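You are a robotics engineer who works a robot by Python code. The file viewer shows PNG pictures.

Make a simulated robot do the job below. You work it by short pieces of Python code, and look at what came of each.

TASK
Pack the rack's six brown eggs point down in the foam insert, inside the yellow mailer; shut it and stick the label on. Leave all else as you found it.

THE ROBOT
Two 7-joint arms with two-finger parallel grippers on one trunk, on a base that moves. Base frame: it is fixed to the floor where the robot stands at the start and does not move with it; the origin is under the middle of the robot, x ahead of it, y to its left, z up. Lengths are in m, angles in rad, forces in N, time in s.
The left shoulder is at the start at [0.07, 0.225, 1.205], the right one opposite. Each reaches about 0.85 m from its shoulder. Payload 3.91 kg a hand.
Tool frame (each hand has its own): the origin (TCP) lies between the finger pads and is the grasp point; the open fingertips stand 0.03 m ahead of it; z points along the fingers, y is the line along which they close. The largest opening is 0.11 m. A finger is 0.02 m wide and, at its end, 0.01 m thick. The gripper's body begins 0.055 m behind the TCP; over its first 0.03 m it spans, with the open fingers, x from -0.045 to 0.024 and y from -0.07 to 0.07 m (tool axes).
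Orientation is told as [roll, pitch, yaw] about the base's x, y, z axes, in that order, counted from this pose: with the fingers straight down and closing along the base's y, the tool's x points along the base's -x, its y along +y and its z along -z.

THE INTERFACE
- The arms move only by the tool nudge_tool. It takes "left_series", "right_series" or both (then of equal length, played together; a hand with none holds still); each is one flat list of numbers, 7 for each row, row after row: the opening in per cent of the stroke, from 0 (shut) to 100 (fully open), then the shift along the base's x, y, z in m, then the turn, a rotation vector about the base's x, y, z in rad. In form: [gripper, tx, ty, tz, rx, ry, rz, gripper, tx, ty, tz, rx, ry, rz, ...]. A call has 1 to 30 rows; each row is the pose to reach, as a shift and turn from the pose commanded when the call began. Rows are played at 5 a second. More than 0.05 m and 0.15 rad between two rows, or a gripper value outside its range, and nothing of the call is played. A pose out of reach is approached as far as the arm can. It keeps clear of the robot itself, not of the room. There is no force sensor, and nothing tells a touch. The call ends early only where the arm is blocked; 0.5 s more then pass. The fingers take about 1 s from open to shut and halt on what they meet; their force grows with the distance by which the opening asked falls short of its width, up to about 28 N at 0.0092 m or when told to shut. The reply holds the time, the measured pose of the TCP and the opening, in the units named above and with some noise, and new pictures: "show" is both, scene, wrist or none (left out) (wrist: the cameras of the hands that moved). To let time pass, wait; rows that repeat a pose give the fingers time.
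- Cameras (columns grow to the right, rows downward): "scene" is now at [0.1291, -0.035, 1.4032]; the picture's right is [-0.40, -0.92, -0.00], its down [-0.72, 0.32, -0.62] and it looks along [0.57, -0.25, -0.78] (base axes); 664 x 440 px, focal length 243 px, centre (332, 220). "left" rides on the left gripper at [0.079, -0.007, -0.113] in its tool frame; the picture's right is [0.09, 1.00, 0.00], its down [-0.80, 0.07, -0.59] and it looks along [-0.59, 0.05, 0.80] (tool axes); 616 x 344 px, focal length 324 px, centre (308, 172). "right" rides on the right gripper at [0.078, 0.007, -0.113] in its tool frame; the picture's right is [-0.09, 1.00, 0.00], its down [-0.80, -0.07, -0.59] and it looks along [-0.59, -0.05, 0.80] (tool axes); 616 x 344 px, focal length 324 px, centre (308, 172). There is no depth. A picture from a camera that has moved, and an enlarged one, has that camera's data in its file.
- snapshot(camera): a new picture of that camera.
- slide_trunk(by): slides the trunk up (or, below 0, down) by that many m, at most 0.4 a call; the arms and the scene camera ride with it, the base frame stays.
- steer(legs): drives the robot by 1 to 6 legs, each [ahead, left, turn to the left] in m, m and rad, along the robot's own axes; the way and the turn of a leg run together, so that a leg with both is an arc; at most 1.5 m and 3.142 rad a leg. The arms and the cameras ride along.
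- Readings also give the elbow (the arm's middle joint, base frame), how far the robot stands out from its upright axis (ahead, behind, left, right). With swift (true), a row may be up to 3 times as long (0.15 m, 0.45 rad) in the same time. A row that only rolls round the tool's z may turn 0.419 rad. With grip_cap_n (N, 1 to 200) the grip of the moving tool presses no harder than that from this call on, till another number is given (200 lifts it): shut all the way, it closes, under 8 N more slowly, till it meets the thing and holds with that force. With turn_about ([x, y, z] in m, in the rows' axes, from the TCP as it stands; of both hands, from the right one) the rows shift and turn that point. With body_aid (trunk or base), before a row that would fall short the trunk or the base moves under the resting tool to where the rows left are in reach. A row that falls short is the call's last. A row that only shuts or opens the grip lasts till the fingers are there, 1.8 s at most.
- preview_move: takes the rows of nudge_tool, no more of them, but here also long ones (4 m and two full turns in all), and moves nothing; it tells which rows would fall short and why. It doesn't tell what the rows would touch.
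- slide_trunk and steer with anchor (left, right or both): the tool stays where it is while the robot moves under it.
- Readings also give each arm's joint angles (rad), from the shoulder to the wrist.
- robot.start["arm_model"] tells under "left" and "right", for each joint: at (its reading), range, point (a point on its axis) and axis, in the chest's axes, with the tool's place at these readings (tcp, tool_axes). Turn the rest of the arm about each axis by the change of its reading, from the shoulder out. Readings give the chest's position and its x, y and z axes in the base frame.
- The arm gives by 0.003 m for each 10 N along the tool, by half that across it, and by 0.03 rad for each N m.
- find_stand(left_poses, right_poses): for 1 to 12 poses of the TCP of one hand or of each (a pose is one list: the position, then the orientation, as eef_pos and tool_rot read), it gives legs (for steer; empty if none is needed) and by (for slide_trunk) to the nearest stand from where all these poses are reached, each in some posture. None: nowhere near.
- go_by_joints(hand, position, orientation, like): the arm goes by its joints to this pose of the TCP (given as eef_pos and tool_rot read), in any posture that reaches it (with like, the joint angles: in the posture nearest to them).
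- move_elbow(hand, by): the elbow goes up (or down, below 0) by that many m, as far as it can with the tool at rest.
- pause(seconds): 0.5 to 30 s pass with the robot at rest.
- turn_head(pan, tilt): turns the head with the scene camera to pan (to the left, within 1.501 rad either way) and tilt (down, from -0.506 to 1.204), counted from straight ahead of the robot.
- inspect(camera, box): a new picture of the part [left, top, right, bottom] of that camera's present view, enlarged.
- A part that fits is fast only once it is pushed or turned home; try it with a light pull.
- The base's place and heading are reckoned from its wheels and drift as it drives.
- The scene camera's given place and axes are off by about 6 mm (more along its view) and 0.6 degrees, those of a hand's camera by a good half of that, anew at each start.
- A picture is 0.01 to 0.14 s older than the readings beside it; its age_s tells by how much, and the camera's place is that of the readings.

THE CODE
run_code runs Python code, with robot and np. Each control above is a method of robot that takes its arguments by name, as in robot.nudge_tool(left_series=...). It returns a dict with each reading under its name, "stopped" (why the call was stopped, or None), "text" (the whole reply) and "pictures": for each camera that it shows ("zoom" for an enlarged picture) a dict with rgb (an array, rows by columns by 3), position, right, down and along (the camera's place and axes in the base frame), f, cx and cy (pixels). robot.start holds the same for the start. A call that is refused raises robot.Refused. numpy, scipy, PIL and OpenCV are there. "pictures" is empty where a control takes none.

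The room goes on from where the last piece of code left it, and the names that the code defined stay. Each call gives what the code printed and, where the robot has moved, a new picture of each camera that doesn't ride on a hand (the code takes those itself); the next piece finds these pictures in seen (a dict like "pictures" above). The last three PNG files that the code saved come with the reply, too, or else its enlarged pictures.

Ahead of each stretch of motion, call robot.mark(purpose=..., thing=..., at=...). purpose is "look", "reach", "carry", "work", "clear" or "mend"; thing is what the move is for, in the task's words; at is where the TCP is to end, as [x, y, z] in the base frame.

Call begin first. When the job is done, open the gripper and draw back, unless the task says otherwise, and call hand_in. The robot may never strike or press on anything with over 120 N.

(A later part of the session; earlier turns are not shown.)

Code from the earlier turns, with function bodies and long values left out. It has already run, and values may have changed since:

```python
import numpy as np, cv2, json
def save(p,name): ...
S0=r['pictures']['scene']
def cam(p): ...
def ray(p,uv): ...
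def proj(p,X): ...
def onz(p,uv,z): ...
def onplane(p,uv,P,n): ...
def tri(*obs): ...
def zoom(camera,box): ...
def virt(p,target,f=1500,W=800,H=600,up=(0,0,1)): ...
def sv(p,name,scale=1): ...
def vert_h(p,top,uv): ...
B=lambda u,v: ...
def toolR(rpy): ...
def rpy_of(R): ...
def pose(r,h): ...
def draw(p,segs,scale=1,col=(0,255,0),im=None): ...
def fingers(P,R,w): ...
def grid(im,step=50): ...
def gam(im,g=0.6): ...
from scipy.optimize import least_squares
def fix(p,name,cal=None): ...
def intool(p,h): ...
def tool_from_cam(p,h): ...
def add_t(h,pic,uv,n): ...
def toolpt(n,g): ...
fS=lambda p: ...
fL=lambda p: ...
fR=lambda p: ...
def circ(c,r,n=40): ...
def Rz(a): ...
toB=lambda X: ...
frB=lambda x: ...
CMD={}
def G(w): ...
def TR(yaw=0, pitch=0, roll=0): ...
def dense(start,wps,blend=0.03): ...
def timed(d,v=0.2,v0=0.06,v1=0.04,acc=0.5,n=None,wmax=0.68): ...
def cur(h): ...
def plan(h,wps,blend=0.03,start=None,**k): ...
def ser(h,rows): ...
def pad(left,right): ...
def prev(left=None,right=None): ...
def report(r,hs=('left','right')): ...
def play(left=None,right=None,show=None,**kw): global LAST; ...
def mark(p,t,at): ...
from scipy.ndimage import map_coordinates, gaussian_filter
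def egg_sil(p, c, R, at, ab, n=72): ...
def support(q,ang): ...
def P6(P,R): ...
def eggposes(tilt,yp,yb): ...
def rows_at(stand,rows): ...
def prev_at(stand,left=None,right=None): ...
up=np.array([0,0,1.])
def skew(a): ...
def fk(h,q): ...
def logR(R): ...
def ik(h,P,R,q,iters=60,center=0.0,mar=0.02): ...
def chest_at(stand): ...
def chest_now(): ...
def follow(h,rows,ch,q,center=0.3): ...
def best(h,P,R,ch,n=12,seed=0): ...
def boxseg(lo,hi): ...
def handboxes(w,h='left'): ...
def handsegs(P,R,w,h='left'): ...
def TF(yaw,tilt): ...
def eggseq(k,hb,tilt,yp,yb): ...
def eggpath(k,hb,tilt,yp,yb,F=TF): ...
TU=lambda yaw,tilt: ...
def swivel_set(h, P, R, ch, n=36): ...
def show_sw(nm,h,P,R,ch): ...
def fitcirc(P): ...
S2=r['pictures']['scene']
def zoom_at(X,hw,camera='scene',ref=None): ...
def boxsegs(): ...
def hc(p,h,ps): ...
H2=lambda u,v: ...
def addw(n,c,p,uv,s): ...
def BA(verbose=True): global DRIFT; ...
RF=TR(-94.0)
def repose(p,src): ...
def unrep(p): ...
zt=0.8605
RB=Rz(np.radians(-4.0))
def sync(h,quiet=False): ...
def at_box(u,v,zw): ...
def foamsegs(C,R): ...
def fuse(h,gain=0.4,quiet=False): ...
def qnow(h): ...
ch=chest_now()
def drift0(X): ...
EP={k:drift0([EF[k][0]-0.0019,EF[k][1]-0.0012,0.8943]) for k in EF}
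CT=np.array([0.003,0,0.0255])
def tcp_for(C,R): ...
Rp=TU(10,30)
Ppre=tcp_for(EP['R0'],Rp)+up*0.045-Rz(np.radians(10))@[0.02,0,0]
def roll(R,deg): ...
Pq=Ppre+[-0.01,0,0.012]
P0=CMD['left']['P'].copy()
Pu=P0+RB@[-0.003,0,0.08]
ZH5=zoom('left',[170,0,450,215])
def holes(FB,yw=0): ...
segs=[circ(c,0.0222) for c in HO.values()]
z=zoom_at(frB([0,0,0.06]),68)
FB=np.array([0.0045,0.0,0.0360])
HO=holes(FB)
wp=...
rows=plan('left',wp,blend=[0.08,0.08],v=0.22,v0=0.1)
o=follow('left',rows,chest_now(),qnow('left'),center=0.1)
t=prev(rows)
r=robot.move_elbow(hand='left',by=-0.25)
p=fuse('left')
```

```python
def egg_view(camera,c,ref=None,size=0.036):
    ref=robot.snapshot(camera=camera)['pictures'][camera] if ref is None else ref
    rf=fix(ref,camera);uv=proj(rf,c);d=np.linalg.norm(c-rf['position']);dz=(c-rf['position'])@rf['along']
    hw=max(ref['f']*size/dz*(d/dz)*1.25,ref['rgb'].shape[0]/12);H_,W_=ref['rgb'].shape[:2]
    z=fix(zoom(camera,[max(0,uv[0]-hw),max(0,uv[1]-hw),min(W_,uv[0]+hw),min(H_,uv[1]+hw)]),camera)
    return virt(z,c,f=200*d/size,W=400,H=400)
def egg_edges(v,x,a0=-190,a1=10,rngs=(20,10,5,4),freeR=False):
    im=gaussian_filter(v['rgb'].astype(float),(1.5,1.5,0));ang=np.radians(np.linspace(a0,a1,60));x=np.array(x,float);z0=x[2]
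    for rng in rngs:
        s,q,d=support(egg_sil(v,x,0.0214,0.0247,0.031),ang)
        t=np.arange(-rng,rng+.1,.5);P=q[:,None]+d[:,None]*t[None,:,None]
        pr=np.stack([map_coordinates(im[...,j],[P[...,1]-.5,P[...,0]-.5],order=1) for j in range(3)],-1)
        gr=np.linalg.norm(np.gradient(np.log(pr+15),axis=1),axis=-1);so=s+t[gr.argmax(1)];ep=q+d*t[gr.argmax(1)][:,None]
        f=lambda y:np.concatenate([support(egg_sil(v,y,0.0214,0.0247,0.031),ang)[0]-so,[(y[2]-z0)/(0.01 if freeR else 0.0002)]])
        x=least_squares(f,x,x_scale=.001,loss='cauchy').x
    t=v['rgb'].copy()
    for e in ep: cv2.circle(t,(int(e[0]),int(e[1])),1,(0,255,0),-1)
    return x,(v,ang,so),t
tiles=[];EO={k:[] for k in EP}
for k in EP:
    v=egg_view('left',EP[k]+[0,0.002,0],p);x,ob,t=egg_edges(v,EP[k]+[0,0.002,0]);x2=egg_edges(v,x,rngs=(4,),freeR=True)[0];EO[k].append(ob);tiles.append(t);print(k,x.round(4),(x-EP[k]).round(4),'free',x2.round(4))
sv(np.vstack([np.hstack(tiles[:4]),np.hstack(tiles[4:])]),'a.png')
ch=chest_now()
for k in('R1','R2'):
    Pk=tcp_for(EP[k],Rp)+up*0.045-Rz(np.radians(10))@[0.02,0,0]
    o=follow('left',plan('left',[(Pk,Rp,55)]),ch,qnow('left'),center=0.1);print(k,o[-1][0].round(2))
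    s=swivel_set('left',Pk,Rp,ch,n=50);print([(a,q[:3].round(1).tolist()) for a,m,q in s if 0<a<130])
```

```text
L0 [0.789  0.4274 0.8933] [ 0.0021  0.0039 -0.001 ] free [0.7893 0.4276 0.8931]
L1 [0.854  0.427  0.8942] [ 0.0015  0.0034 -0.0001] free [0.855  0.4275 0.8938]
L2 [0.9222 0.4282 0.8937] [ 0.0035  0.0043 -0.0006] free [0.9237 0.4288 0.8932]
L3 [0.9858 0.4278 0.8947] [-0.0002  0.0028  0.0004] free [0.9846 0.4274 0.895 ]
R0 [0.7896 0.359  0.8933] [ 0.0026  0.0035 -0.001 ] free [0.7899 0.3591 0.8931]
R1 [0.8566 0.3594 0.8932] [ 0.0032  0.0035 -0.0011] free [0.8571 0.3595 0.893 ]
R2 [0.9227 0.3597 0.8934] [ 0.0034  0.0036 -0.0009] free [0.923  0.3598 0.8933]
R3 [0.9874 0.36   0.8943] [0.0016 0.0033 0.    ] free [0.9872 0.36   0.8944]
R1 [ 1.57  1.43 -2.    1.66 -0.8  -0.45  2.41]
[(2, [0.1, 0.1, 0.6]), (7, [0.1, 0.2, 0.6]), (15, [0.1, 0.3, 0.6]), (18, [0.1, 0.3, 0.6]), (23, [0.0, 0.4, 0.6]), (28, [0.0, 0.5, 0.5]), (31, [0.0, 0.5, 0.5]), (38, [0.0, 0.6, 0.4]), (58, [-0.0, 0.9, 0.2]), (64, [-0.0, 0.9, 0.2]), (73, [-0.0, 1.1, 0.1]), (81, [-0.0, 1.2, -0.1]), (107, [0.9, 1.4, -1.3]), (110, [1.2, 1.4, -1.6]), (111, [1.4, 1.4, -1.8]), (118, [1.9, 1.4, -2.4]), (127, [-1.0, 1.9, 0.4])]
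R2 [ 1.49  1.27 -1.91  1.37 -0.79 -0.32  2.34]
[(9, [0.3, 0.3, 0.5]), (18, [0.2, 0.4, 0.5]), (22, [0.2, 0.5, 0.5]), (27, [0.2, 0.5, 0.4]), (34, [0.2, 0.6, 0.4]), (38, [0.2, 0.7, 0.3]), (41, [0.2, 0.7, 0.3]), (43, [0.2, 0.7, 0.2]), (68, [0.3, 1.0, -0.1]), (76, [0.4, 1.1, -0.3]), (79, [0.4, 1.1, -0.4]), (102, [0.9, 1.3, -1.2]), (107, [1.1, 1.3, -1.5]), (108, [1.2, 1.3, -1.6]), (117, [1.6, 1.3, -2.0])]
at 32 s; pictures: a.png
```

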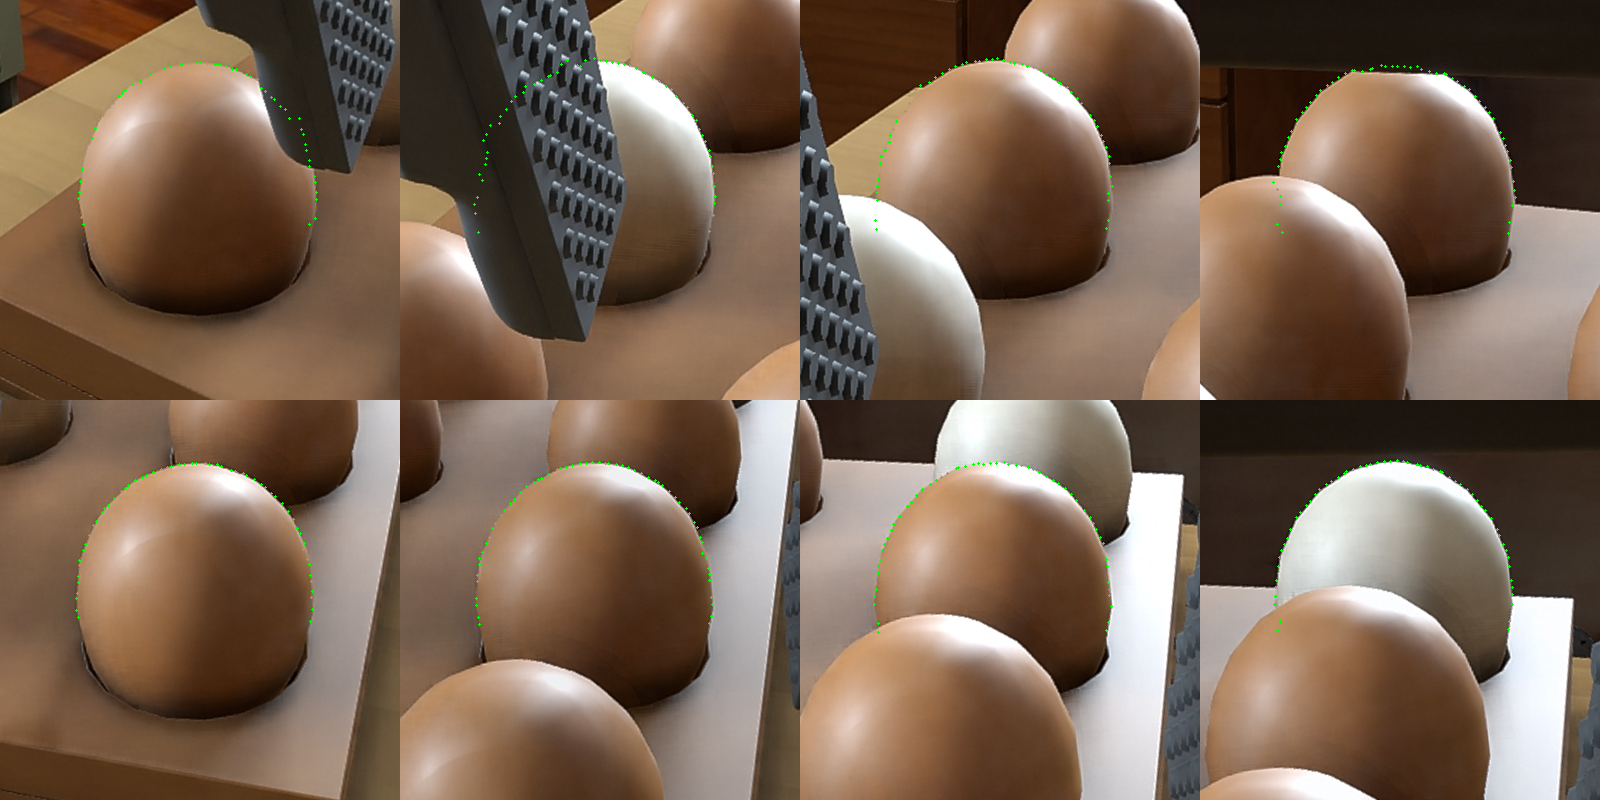

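```python
for k in EP:
    i=int(k[1]);EP[k]=np.array([0.7898+0.0665*i-(0.0004 if k[0]=='L' else 0),0.3591+0.00035*i+(0.0684 if k[0]=='L' else 0),0.8933])
def pre_of(k,R,yw): return tcp_for(EP[k],R)+up*0.042-Rz(np.radians(yw))@[0.016,0,0]
Rp=TU(10,30);Pk=pre_of('R2',Rp,10)
rows=plan('left',[(Pk,Rp,G(0.058))],v=0.2);t=prev(rows);assert 'every row' in t
mark('reach','brown egg',Pk)
play(rows)
r=robot.move_elbow(hand='left',by=-0.2);LAST=r;report(r,['left']);print(r['text'][:400])
p=fuse('left');sv(draw(fL(p),[circ(c,0.0213) for c in EP.values()],scale=2),'a.png')
```

```text
PREVIEW every row is in reach
left pos [0.8957 0.3565 0.9585] err mm [-1.3  1.2 -0.4] rot err [-0.002  0.002  0.   ] w 0.058 q [ 1.66  1.25 -2.14  1.36 -0.74 -0.26  2.38] elb [0.55 0.47 1.32]
t 33.5 stopped None
left pos [0.8955 0.3553 0.9581] err mm [-1.5  0.  -0.8] rot err [-0.005  0.001 -0.004] w 0.058 q [ 0.24  0.8   0.16  1.3  -0.96 -0.96  1.46] elb [0.48 0.44 1.13]
t 36.7 stopped None
t: 36.7
left_eef_pos: [0.8955, 0.3553, 0.9581]
left_tool_rot: [-0.006, -0.522, 0.174]
left_gripper_width: 0.058
left_joint angles: [0.236, 0.805, 0.162, 1.302, -0.963, -0.958, 1.464]
left_elbow: [0.4832, 0.4446, 1.1291]
right_eef_pos: [0.2738, -0.3611, 1.1308]
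right_tool_rot: [-0.001, 0.003, -0.525]
right_gripper_width: 0.1101
right_joint angles: [-0.194, 1.927, 0.269, 2.183, -1.414, 0.319, 2.292]
fuse left cam [-0.2  0.1 -0.8] read [-1.5  0.  -0.8] [-0.004  0.001 -0.002]
at 37 s; pictures: scene, a.png
```

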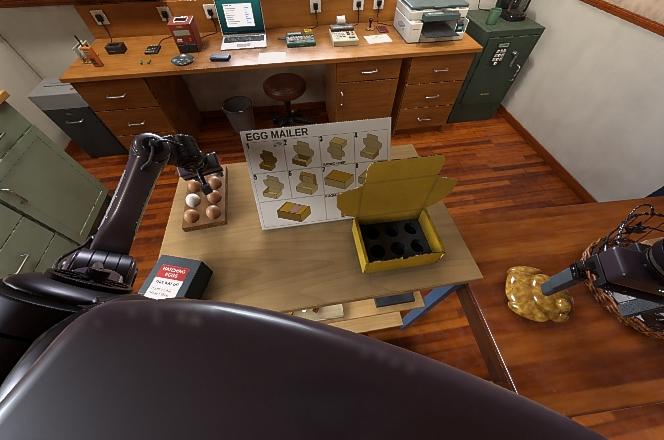

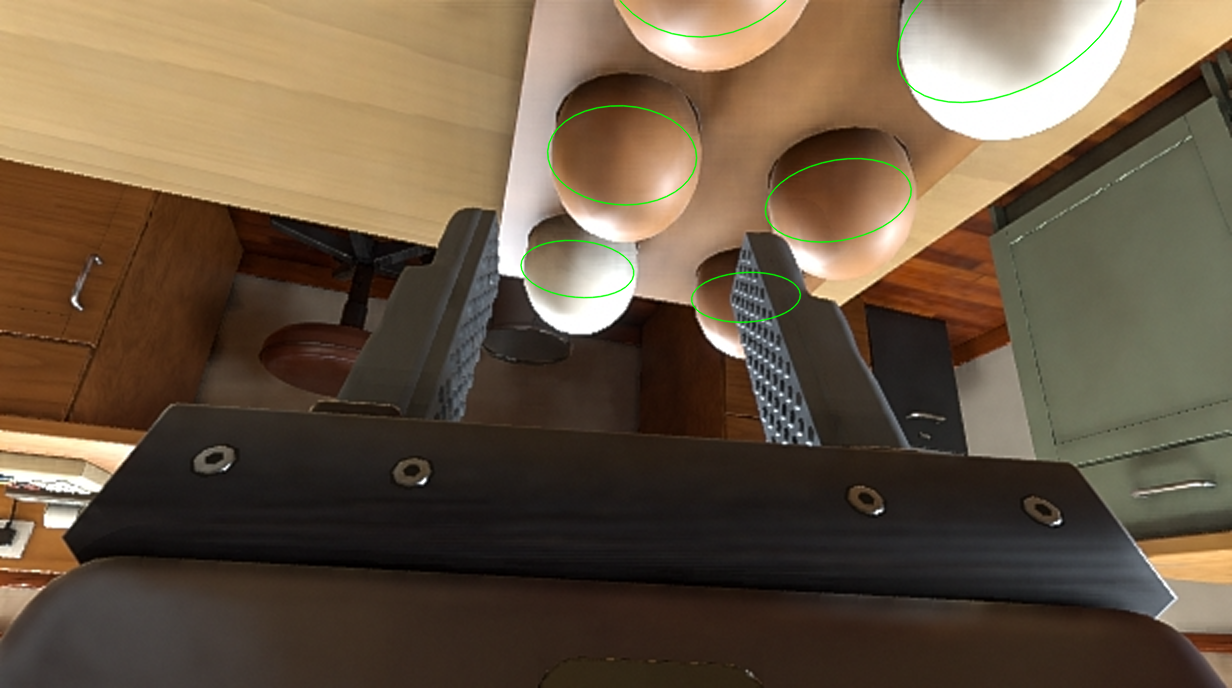

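```python
for k in('R2','R3','L2'):
    v=egg_view('left',EP[k],p);x,ob,t=egg_edges(v,EP[k],freeR=True);print(k,x.round(4),(x-EP[k]).round(4))
def handpts(w,h='left',step=0.003):
    Bx=handboxes(w,h)+[([-.045,-.016,-.125],[-.023,.016,-.078])];out=[]
    for lo,hi in Bx:
        for s in boxseg(lo,hi):
            n=max(2,int(np.linalg.norm(s[1]-s[0])/step)+1);out.append(np.linspace(s[0],s[1],n))
    return np.vstack(out)
def sd_box(Q,lo,hi):
    c=(np.array(lo)+hi)/2;e=(np.array(hi)-lo)/2;d=np.abs(Q-c)-e;return np.linalg.norm(np.maximum(d,0),axis=1)+np.minimum(d.max(1),0)
WALLS=dict(front=([-.0763,-.1113,0],[-.0733,.1113,.075]),left=([-.0763,.1035,0],[.0763,.1113,.075]),right=([-.0763,-.1113,0],[.0763,-.1035,.075]),lid=([.072,-.166,0],[.0763,.166,.29]))
def clear_box(P,R,w,eggs=()):
    Q=toB(P+handpts(w)@R.T);o={k:sd_box(Q,*v).min() for k,v in WALLS.items()}
    for n in eggs:
        d=(Q-toB(HO[n]))/[1,1,1.15];o['egg'+n]=np.linalg.norm(d,axis=1).min()-0.0214
    return o
ch=chest_now()
for n in HO:
    for yw in(-45,-30,-15,-4,5,15):
        R=TU(yw,30);P=tcp_for(HO[n]+up*0.0075,R);c=clear_box(P,R,0.049,[m for m in HO if m!=n]);k=min(c,key=c.get)
        rows=[(P,R,0),(P+up*0.08,R,0)];o=follow('left',rows+rows,ch,np.array([0.45,0.3,-1.1,1.8,0.2,-1.6,1.2]),center=0.5)
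        print(n,yw,k,round(c[k]*1000,1),'| ik',round(max(x[1] for x in o[2:]),3),[round(x[2],2) for x in o[2:]],o[-1][0].round(1))
```

```text
R2 [0.9227 0.361  0.8925] [-0.0001  0.0012 -0.0008]
R3 [0.989  0.3614 0.8931] [-0.0003  0.0012 -0.0002]
L2 [0.9215 0.429  0.8929] [-0.0009  0.0008 -0.0004]
bL -45 left -3.5 | ik 0.0 [np.float64(0.59), np.float64(0.45)] [ 0.2  0.1 -0.5  1.9 -0.4 -1.5  0.6]
bL -30 left -3.6 | ik 0.0 [np.float64(0.61), np.float64(0.41)] [ 0.3  0.2 -0.7  1.8 -0.1 -1.6  0.8]
bL -15 left -2.2 | ik 0.0 [np.float64(0.49), np.float64(0.3)] [ 0.5  0.2 -0.9  1.8  0.1 -1.7  1. ]
bL -4 left 1.8 | ik 0.0 [np.float64(0.4), np.float64(0.21)] [ 0.6  0.2 -1.   1.7  0.2 -1.8  1.2]
bL 5 left 2.0 | ik 0.0 [np.float64(0.33), np.float64(0.14)] [ 0.6  0.1 -1.   1.6  0.2 -1.9  1.4]
bL 15 left 3.4 | ik 0.0 [np.float64(0.26), np.float64(0.07)] [ 0.6  0.1 -1.   1.6  0.1 -1.9  1.5]
bM -45 lid 4.1 | ik 0.0 [np.float64(0.5), np.float64(0.4)] [ 0.4 -0.  -0.6  1.7 -0.4 -1.5  0.8]
bM -30 eggbL 4.0 | ik 0.0 [np.float64(0.49), np.float64(0.43)] [ 0.5  0.  -0.8  1.6 -0.1 -1.6  0.9]
bM -15 eggbL 5.0 | ik 0.0 [np.float64(0.45), np.float64(0.33)] [ 0.6  0.  -0.9  1.5  0.1 -1.7  1.1]
bM -4 eggbR 5.4 | ik 0.0 [np.float64(0.4), np.float64(0.25)] [ 0.7 -0.  -1.   1.5  0.1 -1.8  1.3]
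bM 5 eggbR 5.0 | ik 0.0 [np.float64(0.35), np.float64(0.19)] [ 0.7 -0.  -1.   1.4  0.2 -1.8  1.4]
bM 15 eggbR 4.1 | ik 0.0 [np.float64(0.29), np.float64(0.13)] [ 0.7 -0.1 -1.   1.3  0.2 -1.9  1.5]
bR -45 lid 4.1 | ik 0.0 [np.float64(0.38), np.float64(0.31)] [ 0.6 -0.1 -0.7  1.4 -0.5 -1.4  1. ]
bR -30 eggbM 4.0 | ik 0.0 [np.float64(0.33), np.float64(0.3)] [ 0.6 -0.1 -0.8  1.4 -0.2 -1.5  1.1]
bR -15 right 2.2 | ik 0.0 [np.float64(0.26), np.float64(0.26)] [ 0.7 -0.1 -0.9  1.3 -0.1 -1.6  1.3]
bR -4 right 1.8 | ik 0.0 [np.float64(0.2), np.float64(0.21)] [ 0.8 -0.2 -1.   1.2 -0.  -1.7  1.4]
bR 5 right -1.8 | ik 0.0 [np.float64(0.13), np.float64(0.15)] [ 0.8 -0.2 -1.   1.1 -0.  -1.7  1.5]
bR 15 right -3.8 | ik 0.0 [np.float64(0.05), np.float64(0.09)] [ 0.8 -0.3 -1.   0.9 -0.1 -1.8  1.7]
fL -45 left -3.5 | ik 0.0 [np.float64(0.66), np.float64(0.44)] [ 0.2  0.2 -0.7  2.  -0.2 -1.6  0.7]
fL -30 left -3.6 | ik 0.0 [np.float64(0.54), np.float64(0.34)] [ 0.4  0.2 -0.9  1.9  0.  -1.7  0.9]
fL -15 left -2.2 | ik 0.0 [np.float64(0.41), np.float64(0.21)] [ 0.5  0.2 -1.1  1.9  0.1 -1.8  1.2]
fL -4 left 1.8 | ik 0.0 [np.float64(0.31), np.float64(0.12)] [ 0.6  0.2 -1.1  1.8  0.1 -1.9  1.4]
fL 5 left 2.0 | ik 0.0 [np.float64(0.24), np.float64(0.05)] [ 0.6  0.1 -1.1  1.7  0.1 -2.   1.5]
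fL 15 left 3.4 | ik 0.01 [np.float64(0.17), np.float64(0.02)] [ 0.6  0.1 -1.1  1.7  0.  -2.   1.7]
fM -45 front 0.4 | ik 0.0 [np.float64(0.54), np.float64(0.45)] [ 0.3  0.  -0.8  1.8 -0.2 -1.6  0.8]
fM -30 eggfL 4.0 | ik 0.0 [np.float64(0.52), np.float64(0.36)] [ 0.5  0.1 -1.   1.7  0.  -1.7  1. ]
fM -15 eggfL 5.0 | ik 0.0 [np.float64(0.43), np.float64(0.24)] [ 0.6  0.  -1.1  1.6  0.1 -1.8  1.2]
fM -4 eggfR 5.4 | ik 0.0 [np.float64(0.35), np.float64(0.16)] [ 0.6 -0.  -1.1  1.6  0.1 -1.8  1.4]
fM 5 eggfR 5.0 | ik 0.0 [np.float64(0.29), np.float64(0.1)] [ 0.7 -0.1 -1.1  1.5  0.1 -1.9  1.5]
fM 15 eggfR 4.1 | ik 0.0 [np.float64(0.23), np.float64(0.04)] [ 0.7 -0.1 -1.1  1.4  0.1 -2.   1.7]
fR -45 front 0.4 | ik 0.0 [np.float64(0.39), np.float64(0.32)] [ 0.5 -0.1 -0.8  1.6 -0.3 -1.5  0.9]
fR -30 eggfM 4.0 | ik 0.0 [np.float64(0.34), np.float64(0.31)] [ 0.6 -0.1 -1.   1.5 -0.1 -1.6  1.1]
fR -15 right 2.2 | ik 0.0 [np.float64(0.26), np.float64(0.25)] [ 0.7 -0.1 -1.1  1.4  0.  -1.7  1.3]
fR -4 right 1.8 | ik 0.0 [np.float64(0.2), np.float64(0.2)] [ 0.7 -0.2 -1.1  1.3  0.1 -1.8  1.4]
fR 5 right -1.8 | ik 0.0 [np.float64(0.13), np.float64(0.14)] [ 0.7 -0.3 -1.1  1.2  0.1 -1.8  1.6]
fR 15 right -3.8 | ik 0.0 [np.float64(0.06), np.float64(0.08)] [ 0.8 -0.3 -1.1  1.1  0.1 -1.9  1.7]
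at 37 s; pictures: 193_zoom.png, 194_zoom.png, 195_zoom.png
```

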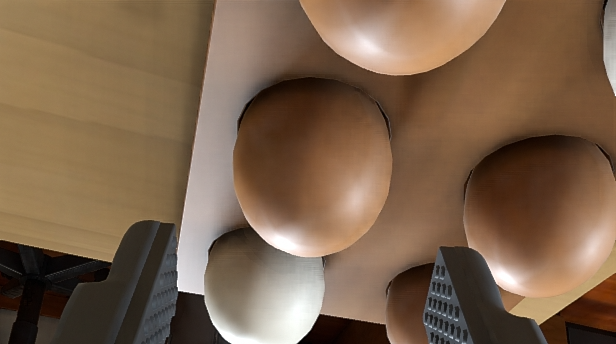

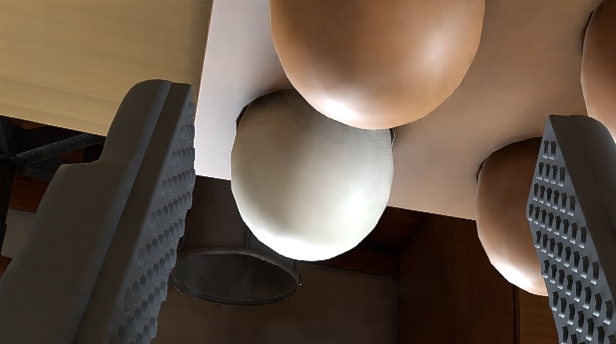

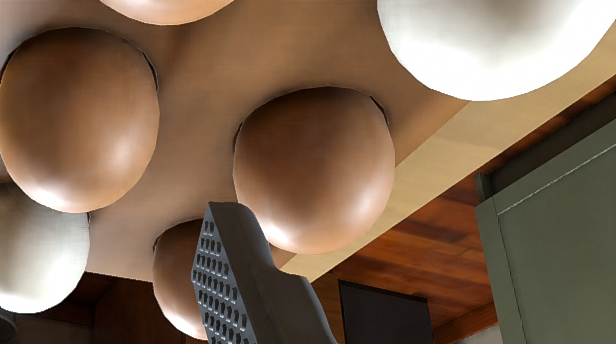

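```python
for k in EP: EP[k]=EP[k]+[0,0.0007,-0.0003]
Pg=tcp_for(EP['R2']+[0,0.0003,0],Rp)
mark('reach','brown egg',Pg)
play(plan('left',[(Pg,Rp,G(0.054))],v=0.1,v1=0.025),grip_cap_n=8)
r=play([(Pg,Rp,0)],grip_cap_n=8)
p=fuse('left')
def egg_in_hand(p,guess=None):
    P,R=tool_from_cam(p,'left');c=P+R@(CT if guess is None else guess)
    v=egg_view('left',c,p);x,ob,t=egg_edges(v,c,a0=-150,a1=-30,freeR=True);return R.T@(x-P),t
sv(draw(fL(p),[circ(EP['R2'],0.0213)],scale=2),'a.png')
P,R=tool_from_cam(p,'left');v=egg_view('left',P+R@CT,p);s,q,d=support(egg_sil(v,P+R@CT,.0214,.0247,.031),np.linspace(0,2*np.pi,60));t=v['rgb'].copy()
for e in q: cv2.circle(t,(int(e[0]),int(e[1])),1,(0,255,0),-1)
sv(t,'b.png',2)
```

```text
left pos [0.9111 0.3606 0.916 ] err mm [-1.7  1.6 -0.6] rot err [-0.005 -0.004 -0.004] w 0.055 q [ 0.27  0.8   0.04  1.16 -0.77 -0.86  1.34] elb [0.49 0.44 1.13]
t 37.9 stopped None
left pos [0.9115 0.3609 0.916 ] err mm [-1.3  1.9 -0.6] rot err [-0.002 -0.001 -0.002] w 0.0424 q [ 0.28  0.8   0.04  1.16 -0.78 -0.86  1.34] elb [0.49 0.44 1.13]
t 39.1 stopped None
fuse left cam [ 0.2  0.9 -0. ] read [-1.3  1.9 -0.6] [-0.003 -0.    -0.001]
at 39 s; pictures: scene, a.png, b.png
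```

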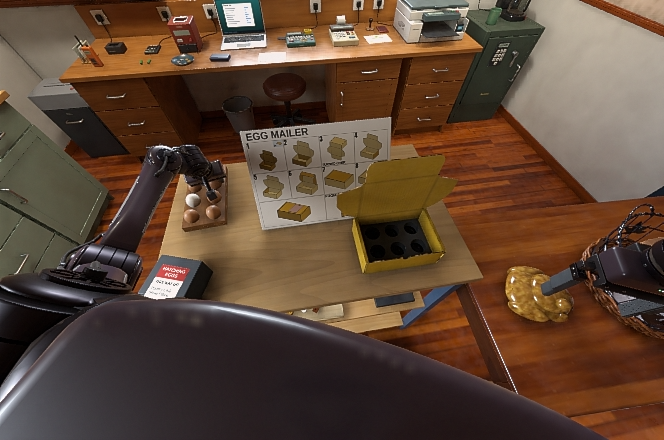

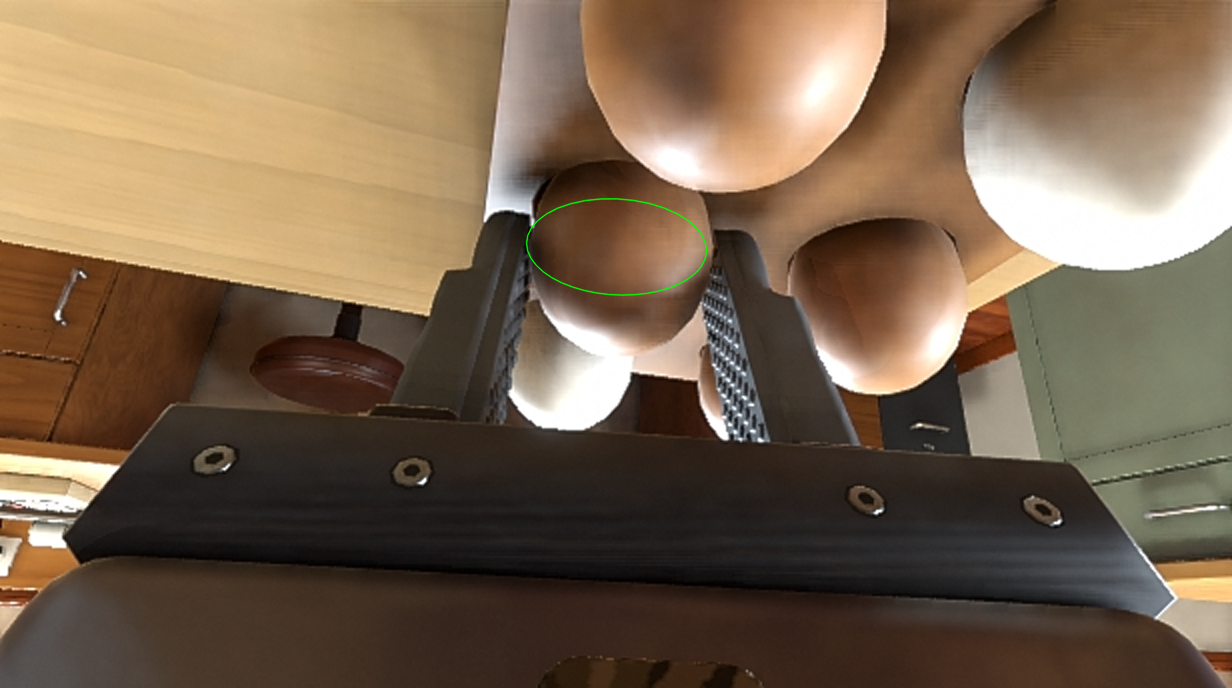

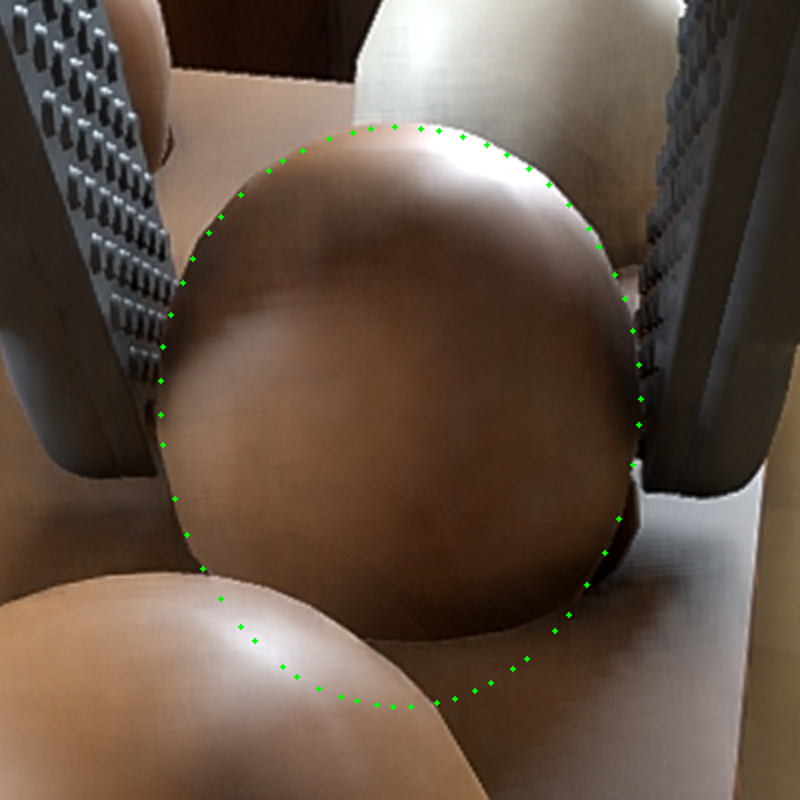

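```python
Pg=CMD['left']['P'].copy();Pl=Pg+up*0.07+[-0.012,-0.006,0]
mark('carry','brown egg',Pl)
r=play(plan('left',[(Pg+up*0.04,Rp,0),(Pl,Rp,0)],v=0.12,v0=0.03,v1=0.08,acc=0.3))
p=fuse('left')
def egg_in_hand(p,guess=None,name='b.png'):
    P,R=tool_from_cam(p,'left');c=P+R@(CT if guess is None else guess)
    v=egg_view('left',c,p,size=0.04)
    im=gaussian_filter(v['rgb'].astype(float),(1.5,1.5,0));ang=np.radians(np.r_[np.linspace(-160,-20,35),np.linspace(15,165,35)]);x=c.copy()
    for rng in(14,7,4):
        s,q,d=support(egg_sil(v,x,0.0214,0.0247,AB),ang)
        t=np.arange(-rng,rng+.1,.5);Pp=q[:,None]+d[:,None]*t[None,:,None]
        pr=np.stack([map_coordinates(im[...,j],[Pp[...,1]-.5,Pp[...,0]-.5],order=1) for j in range(3)],-1)
        gr=np.linalg.norm(np.gradient(np.log(pr+15),axis=1),axis=-1);so=s+t[gr.argmax(1)];ep=q+d*t[gr.argmax(1)][:,None]
        x=least_squares(lambda y:support(egg_sil(v,y,0.0214,0.0247,AB),ang)[0]-so,x,x_scale=.001,loss='cauchy').x
    t=cv2.resize(v['rgb'],None,fx=2,fy=2)
    for e in ep: cv2.circle(t,(int(2*e[0]),int(2*e[1])),2,(0,255,0),-1)
    for e in support(egg_sil(v,x,0.0214,0.0247,AB),np.linspace(0,6.28,50))[1]: cv2.circle(t,(int(2*e[0]),int(2*e[1])),1,(255,0,0),-1)
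    sv(t,name);ct=R.T@(x-P);print('egg in hand',ct.round(4));return ct
AB=0.031
ct=egg_in_hand(p)
```

```text
left pos [0.9014 0.3538 0.987 ] err mm [0.8 0.3 0.5] rot err [-0.004 -0.003 -0.002] w 0.0424 q [ 0.29  0.79  0.21  1.31 -1.06 -1.02  1.49] elb [0.49 0.44 1.13]
t 40.3 stopped None
fuse left cam [0.3 0.1 0.9] read [0.8 0.3 0.5] [-0.003 -0.002 -0.002]
egg in hand [0.0032 0.     0.024 ]
at 40 s; pictures: scene, b.png
```

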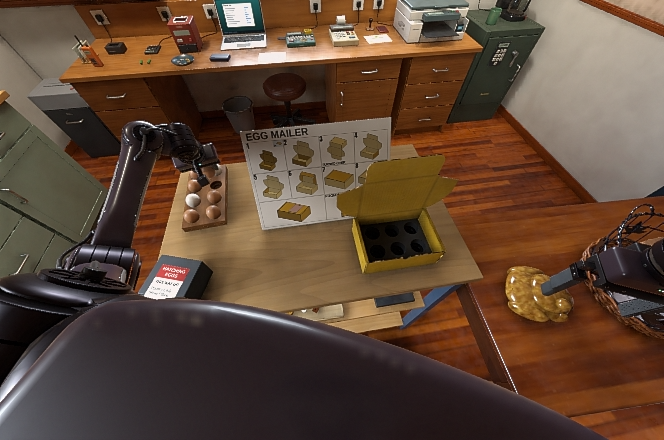

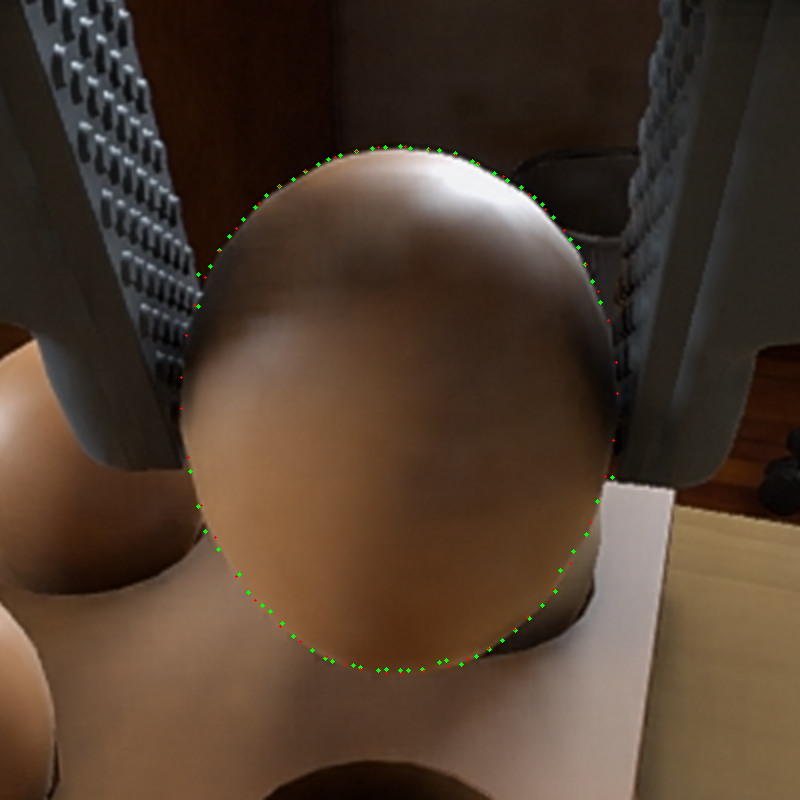

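```python
YB=dict(bL=-3,bM=-12,bR=-16,fL=-4,fM=-12,fR=-16)
def carry_wps(n,ct,tilt=30,hover=0.045):
    Rb=TU(YB[n],tilt);Ph=HO[n]+up*hover-Rb@ct;hb=toB(Ph)
    return [(np.array([0.665,0.315,0.99]),TU(0,tilt),0),(frB([0.02,0.2,0.143]),TU(-10,tilt),0),(frB([hb[0]-0.008,hb[1],0.143]),Rb,0),(Ph,Rb,0)],Rb,Ph
wp,Rb,Ph=carry_wps('bR',ct)
rows=plan('left',wp,blend=[0.07,0.08,0.022],v=0.22,v0=0.08)
o=follow('left',rows,chest_now(),qnow('left'),center=0.3);print(len(rows),max(x[1] for x in o).round(4),min(x[2] for x in o).round(2));t=prev(rows);assert 'every row' in t
mark('carry','brown egg',Ph)
r=play(rows);p=fuse('left');ct2=egg_in_hand(p,ct)
z=zoom('left',[150,0,470,200]);sv(draw(fL(z),[circ(c,0.0222) for c in HO.values()]+boxsegs(),scale=2,im=cv2.resize(gam(z['rgb'],0.5),None,fx=2,fy=2)),'a.png')
```

```text
21 0.0433 0.02
PREVIEW every row is in reach
left pos [ 0.58   -0.2362  0.9657] err mm [0.5 0.6 1.8] rot err [ 0.001 -0.003 -0.002] w 0.0424 q [ 0.66 -0.12 -1.01  1.25  0.13 -1.52  1.09] elb [0.45 0.15 1.1 ]
t 47.2 stopped None
fuse left cam [ 0.2 -0.8  1.6] read [0.5 0.6 1.8] [ 0.001 -0.004 -0.001]
egg in hand [0.0027 0.0002 0.0256]
at 47 s; pictures: scene, b.png, a.png
```

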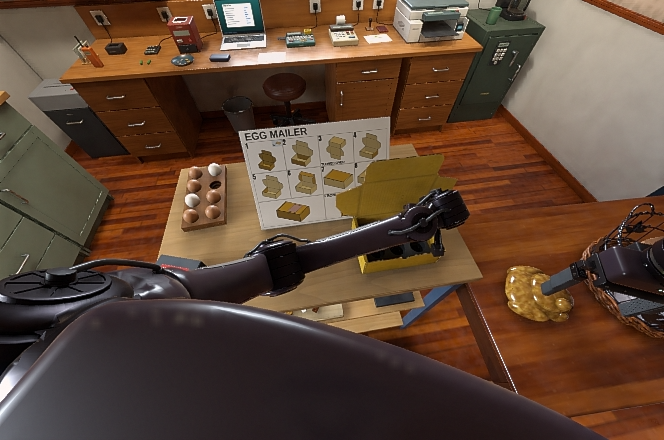

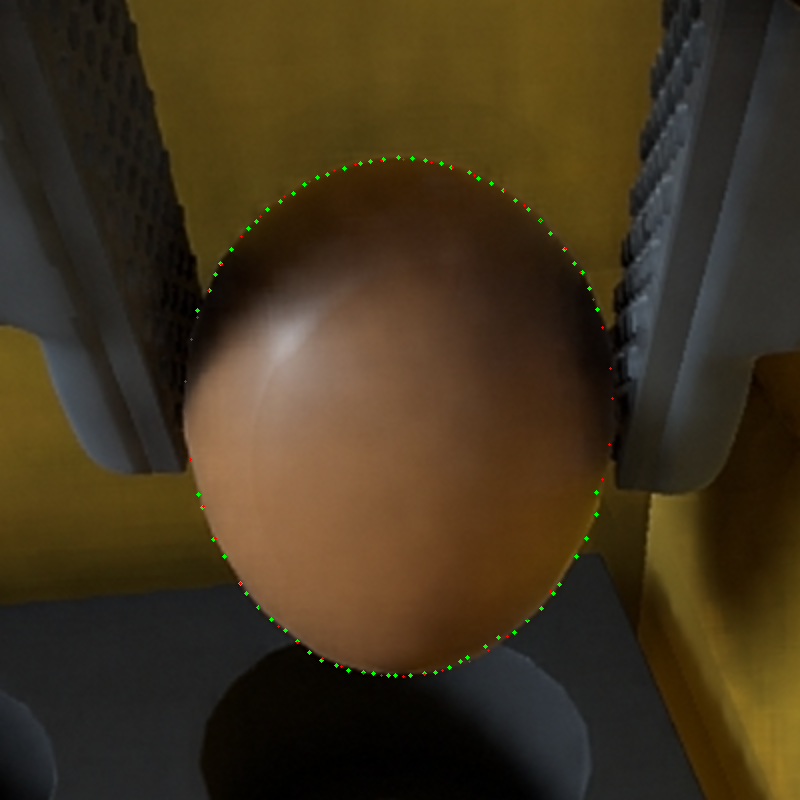

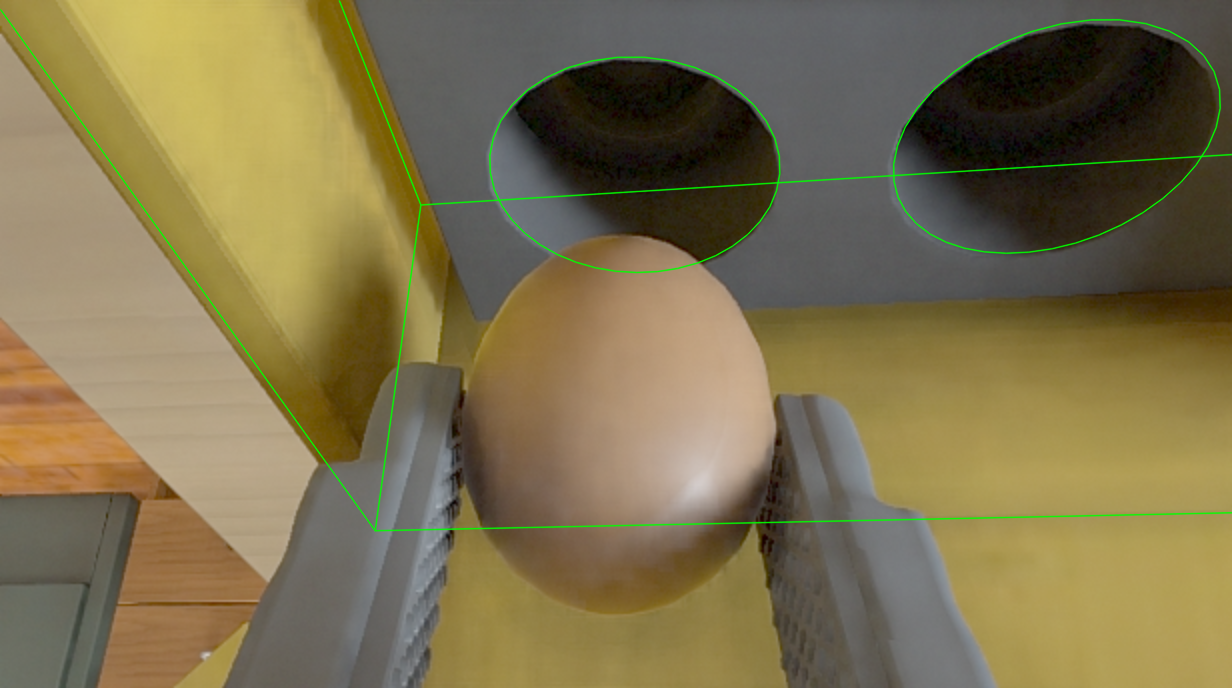

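```python
def place_shift(p,n,ct,gap=0.0005):
    P,R=tool_from_cam(p,'left');Pr=pose(LAST,'left')[0];P=0.75*P+0.25*Pr;E=P+R@ct
    low=min((P+R@np.array([0.0096,s*0.027,0.0296]))[2] for s in(-1,1))
    d=HO[n]-E;d[2]=HO[n][2]+gap-low;print('shift',d.round(4),'egg above top',round(E[2]+d[2]-HO[n][2],4));return d
d=place_shift(p,'bR',ct2);Pd=CMD['left']['P']+d
mark('carry','brown egg',Pd)
r=play(plan('left',[(CMD['left']['P']+d*[1,1,0.4],Rb,0),(Pd,Rb,0)],v=0.07,v0=0.04,v1=0.015))
p1=robot.snapshot(camera='left')['pictures']['left'];z1=zoom('left',[200,50,420,200])
r=play([(Pd,Rb,G(0.048))]);p=fuse('left');z2=zoom('left',[200,50,420,200])
sv(np.vstack([draw(fL(z),[circ(c,0.0222) for c in HO.values()],scale=1.5,im=cv2.resize(gam(z['rgb'],0.5),None,fx=1.5,fy=1.5)) for z in(z1,z2)]),'a.png')
v=egg_view('left',HO['bR'],p);x,ob,t=egg_edges(v,HO['bR'],a0=-160,a1=-20,rngs=(30,10,5,4),freeR=True);print('egg rel hole',(x-HO['bR']).round(4));sv(gam(t),'b.png',2)
```

```text
shift [-0.0016  0.0006 -0.0381] egg above top 0.0075
left pos [ 0.5778 -0.2352  0.9292] err mm [-0.2  1.1  2.7] rot err [-0.003 -0.006 -0.002] w 0.0424 q [ 0.64 -0.12 -1.04  1.16  0.15 -1.43  1.12] elb [0.45 0.15 1.09]
t 48.5 stopped None
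left pos [ 0.5777 -0.2354  0.9292] err mm [-0.3  0.9  2.7] rot err [-0.001 -0.001 -0.   ] w 0.0481 q [ 0.63 -0.12 -1.04  1.16  0.15 -1.43  1.11] elb [0.45 0.15 1.09]
t 49.3 stopped None
fuse left cam [ 0.4 -0.9  1.1] read [-0.3  0.9  2.7] [-0.001 -0.001 -0.   ]
egg rel hole [-0.0014  0.0008  0.0005]
at 49 s; pictures: scene, a.png, b.png
```

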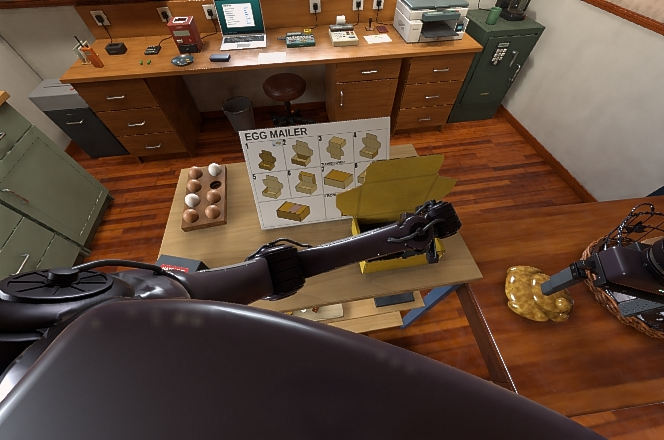

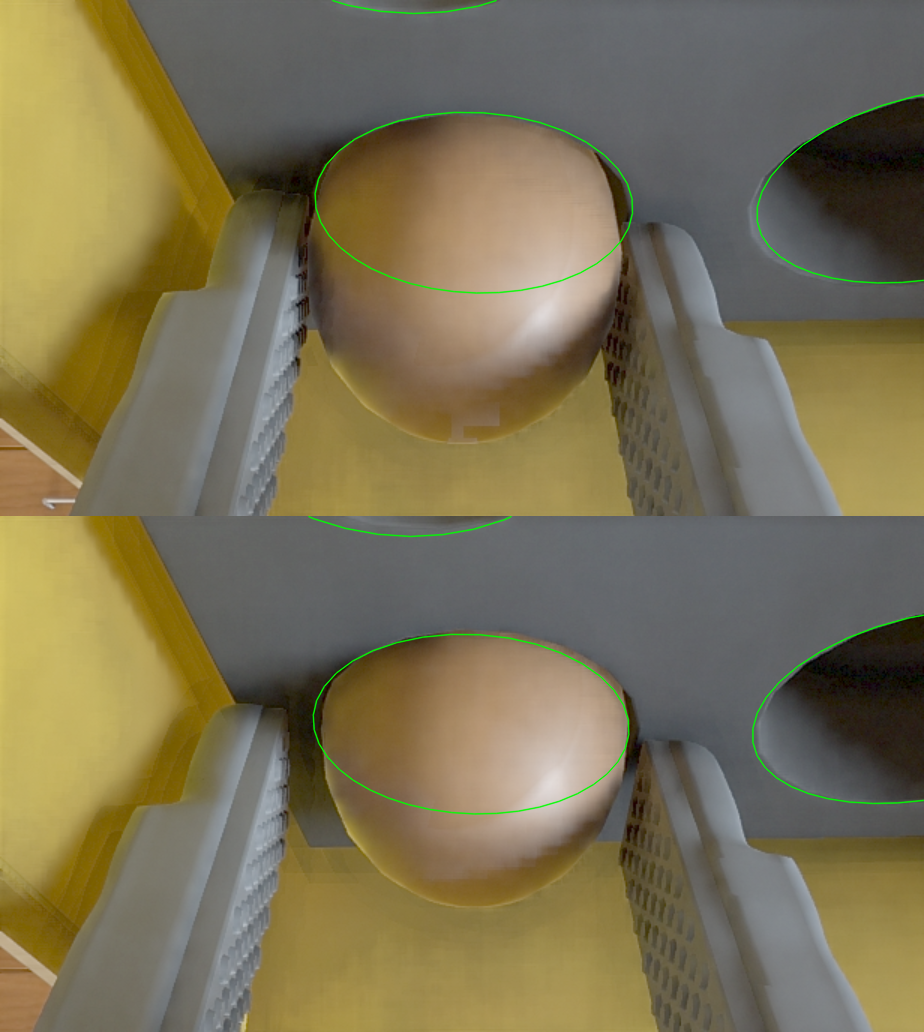

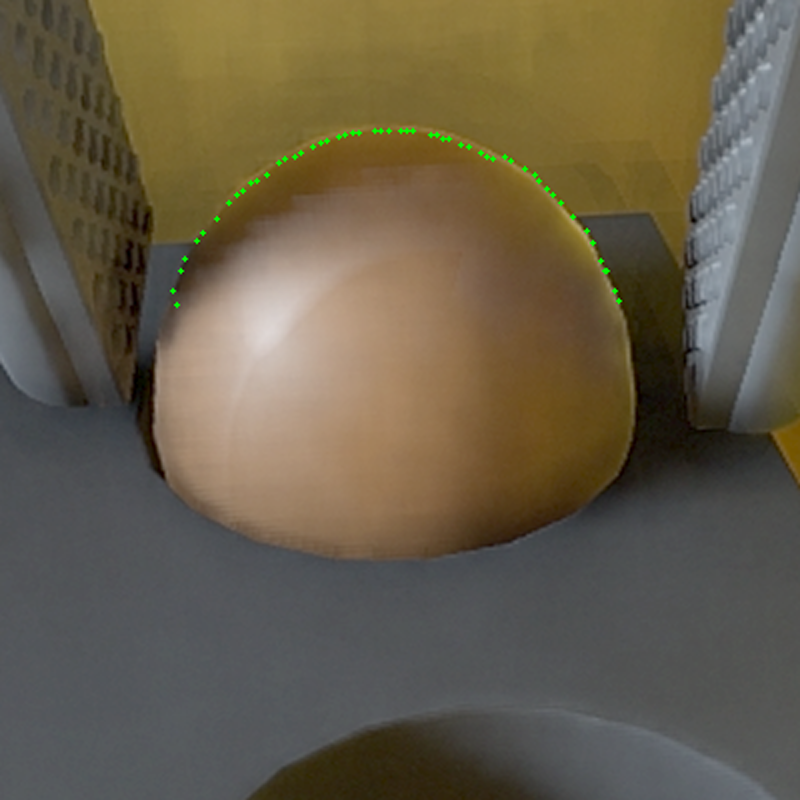

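```python
ch=chest_now()
def fwd_wps(k,n,ct,tilt=30,hover=0.04,var=(0.68,0.31,0.975,5,0.64,0.19,0.975,-5)):
    Rp=TU(10,tilt);Pg=tcp_for(EP[k],Rp);Rb=TU(YB[n],tilt);Ph=HO[n]+up*hover-Rb@ct;hb=toB(Ph)
    x1,y1,z1,a1,x2,y2,z2,a2=var
    return [(Pg,Rp,0),(Pg+up*0.068,Rp,0),(np.array([0.76,0.37,0.985]),TU(8,tilt),0),(np.array([x1,y1,z1]),TU(a1,tilt),0),(np.array([x2,y2,z2]),TU(a2,tilt),0),(frB([0.015,0.16,0.142]),TU(-10,tilt),0),(frB([hb[0]-0.006,hb[1],0.142]),Rb,0),(Ph,Rb,0)]
for var in[(0.665,0.315,0.99,0,0.61,0.17,0.997,-5),(0.68,0.31,0.975,5,0.64,0.19,0.975,-5),(0.69,0.30,0.965,5,0.65,0.19,0.965,5),(0.69,0.30,0.965,-5,0.65,0.19,0.965,-15),(0.69,0.30,0.965,15,0.65,0.19,0.965,15)]:
    w=fwd_wps('L3','bM',CT,var=var)[::-1];rows=plan('left',w[1:],start=w[0],blend=0.05,v=0.22)
    o=follow('left',rows,ch,qnow('left'),center=0.3);Q=np.array([x[0] for x in o])
    print(var,len(rows),max(x[1] for x in o).round(4),min(x[2] for x in o).round(2),'maxdq',np.abs(np.diff(Q,axis=0)).max(0).round(2),'q4min',Q[:,3].min().round(2))
# sheet's left edge and lean
print([tri((fS(S0),a),(fS(S2),b))[0].round(3) for a,b in(((122,105),(239,131)),((293,81),(391,118)))])
```

```text
(0.665, 0.315, 0.99, 0, 0.61, 0.17, 0.997, -5) 23 0.0 0.12 maxdq [0.18 0.26 0.2  0.25 0.1  0.12 0.34] q4min 0.7
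(0.68, 0.31, 0.975, 5, 0.64, 0.19, 0.975, -5) 23 0.0 0.21 maxdq [0.17 0.19 0.2  0.25 0.06 0.11 0.22] q4min 0.72
(0.69, 0.3, 0.965, 5, 0.65, 0.19, 0.965, 5) 23 0.0 0.25 maxdq [0.14 0.23 0.22 0.25 0.1  0.11 0.23] q4min 0.72
(0.69, 0.3, 0.965, -5, 0.65, 0.19, 0.965, -15) 23 0.0 0.15 maxdq [0.19 0.25 0.23 0.25 0.12 0.11 0.26] q4min 0.72
(0.69, 0.3, 0.965, 15, 0.65, 0.19, 0.965, 15) 23 0.0 0.25 maxdq [0.16 0.21 0.21 0.25 0.11 0.11 0.25] q4min 0.72
[array([0.87 , 0.203, 1.118]), array([ 0.84 , -0.227,  1.113])]
at 49 s; pictures: none, as the robot has not moved
```

```python
INRACK=set(EP)-{'R2'};INBOX={'bR'}
CTG=np.array([0.003,0,0.0245])
SH0=np.array([0.709,0.211,zt]);SHu=np.array([0.87,0.203,1.118])-SH0;SHl=np.linalg.norm(SHu);SHu/=SHl;SHv=RB[:,1];SHv=SHv-SHu*(SHu@SHv);SHv/=np.linalg.norm(SHv);SHR=np.array([SHu,SHv,np.cross(SHu,SHv)]).T
DC=np.array([0.498,0.405,zt]);DR=Rz(np.radians(-23.2))
_th=np.linspace(0,np.pi,12);_ph=np.linspace(0,2*np.pi,16)
EGGP=np.stack([np.outer(.0214*np.sin(_th),np.cos(_ph)),np.outer(.0214*np.sin(_th),np.sin(_ph)),np.outer(np.where(_th<np.pi/2,.0247,.031)*np.cos(_th),np.ones(16))],-1).reshape(-1,3)
def clearance(rows,start,egg=False,skip=(),h='left',w=None):
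    out={};pr=start
    for i,row in enumerate(rows):
        for f in(0.33,0.67,1):
            P=pr[0]*(1-f)+row[0]*f;R=row[1];ww=0.0425 if egg else max(pr[2]*(1-f)+row[2]*f,0)*0.0011
            Q=P+handpts(ww,h,0.006)@R.T
            if egg:Q=np.vstack([Q,P+R@CT+EGGP])
            Qb=toB(Q);c={k:sd_box(Qb,*v).min() for k,v in WALLS.items()}
            c['sheet']=sd_box((Q-SH0)@SHR,[0,-0.435,-0.004],[SHl,0,0.004]).min();c['disp']=sd_box((Q-DC)@DR,[-.03,0,0],[.108,.112,.076]).min()
            for k in INRACK:
                if k not in skip:c[k]=np.linalg.norm((Q-EP[k])/[1,1,1.15],axis=1).min()-0.0214
            for k in INBOX:
                if k not in skip:c[k]=np.linalg.norm((Q-HO[k])/[1,1,1.15],axis=1).min()-0.0214
            for k,v in c.items():
                if v<out.get(k,(9,))[0]:out[k]=(v,i)
        pr=row
    print('clear',{k:(round(float(v[0])*1000,1),v[1]) for k,v in out.items() if v[0]<0.015});return min(v[0] for v in out.values())
def MID(tilt,g): return [(np.array([0.69,0.30,0.972]),TU(5,tilt),g),(np.array([0.65,0.19,0.968]),TU(3,tilt),g),(frB([0.012,0.165,0.142]),TU(-8,tilt),g)]
def go_pick(k,n_prev,tilt=30):
    P0,R0_,g0=cur('left');hb=toB(P0);Rp=TU(10,tilt);Pg=EP[k]-Rp@CTG;g=G(0.056)
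    back=Rz(np.radians(10))@[-0.016,0,0.045]
    wp=[(frB([hb[0]-0.008,hb[1],0.135]),R0_,g0)]+[(P-up*dz,R,g) for (P,R,g),dz in zip(MID(30,g)[::-1],(0.008,0,0))]+[(Pg+back+up*0.008,Rp,g),(Pg,Rp,G(0.054))]
    rows=plan('left',wp,blend=[0.025,0.06,0.06,0.06,0.025],v=0.235,v1=0.02)
    c=clearance(rows,cur('left'));t=prev(rows);assert 'every row' in t and c>0
    mark('reach','brown egg',Pg);play(rows);p=fuse('left')
    v=egg_view('left',EP[k],p);x,ob,t=egg_edges(v,EP[k],a0=-185,a1=5,freeR=True);P,R=tool_from_cam(p,'left');ct=R.T@(x-P);print('egg',k,(x-EP[k]).round(4),'in tool',ct.round(4));sv(t,'b.png',2)
    return ct
ct=go_pick('L3','bR')
```

```text
clear {'right': (2.9, 0), 'L3': (5.7, 23), 'R3': (6.0, 23), 'bR': (3.6, 0)}
PREVIEW every row is in reach
left pos [0.9817 0.429  0.9153] err mm [ 2.3  1.4 -0.4] rot err [-0.001  0.007  0.   ] w 0.057 q [ 0.64  0.47  0.62  0.73  0.02 -0.99 -0.09] elb [0.53 0.33 1.12]
t 55.4 stopped None
fuse left cam [ 1.1  0.1 -0.9] read [ 2.3  1.4 -0.4] [-0.001  0.008  0.002]
egg L3 [-0.0008 -0.0002  0.0002] in tool [0.0039 0.     0.0226]
at 55 s; pictures: scene, b.png
```

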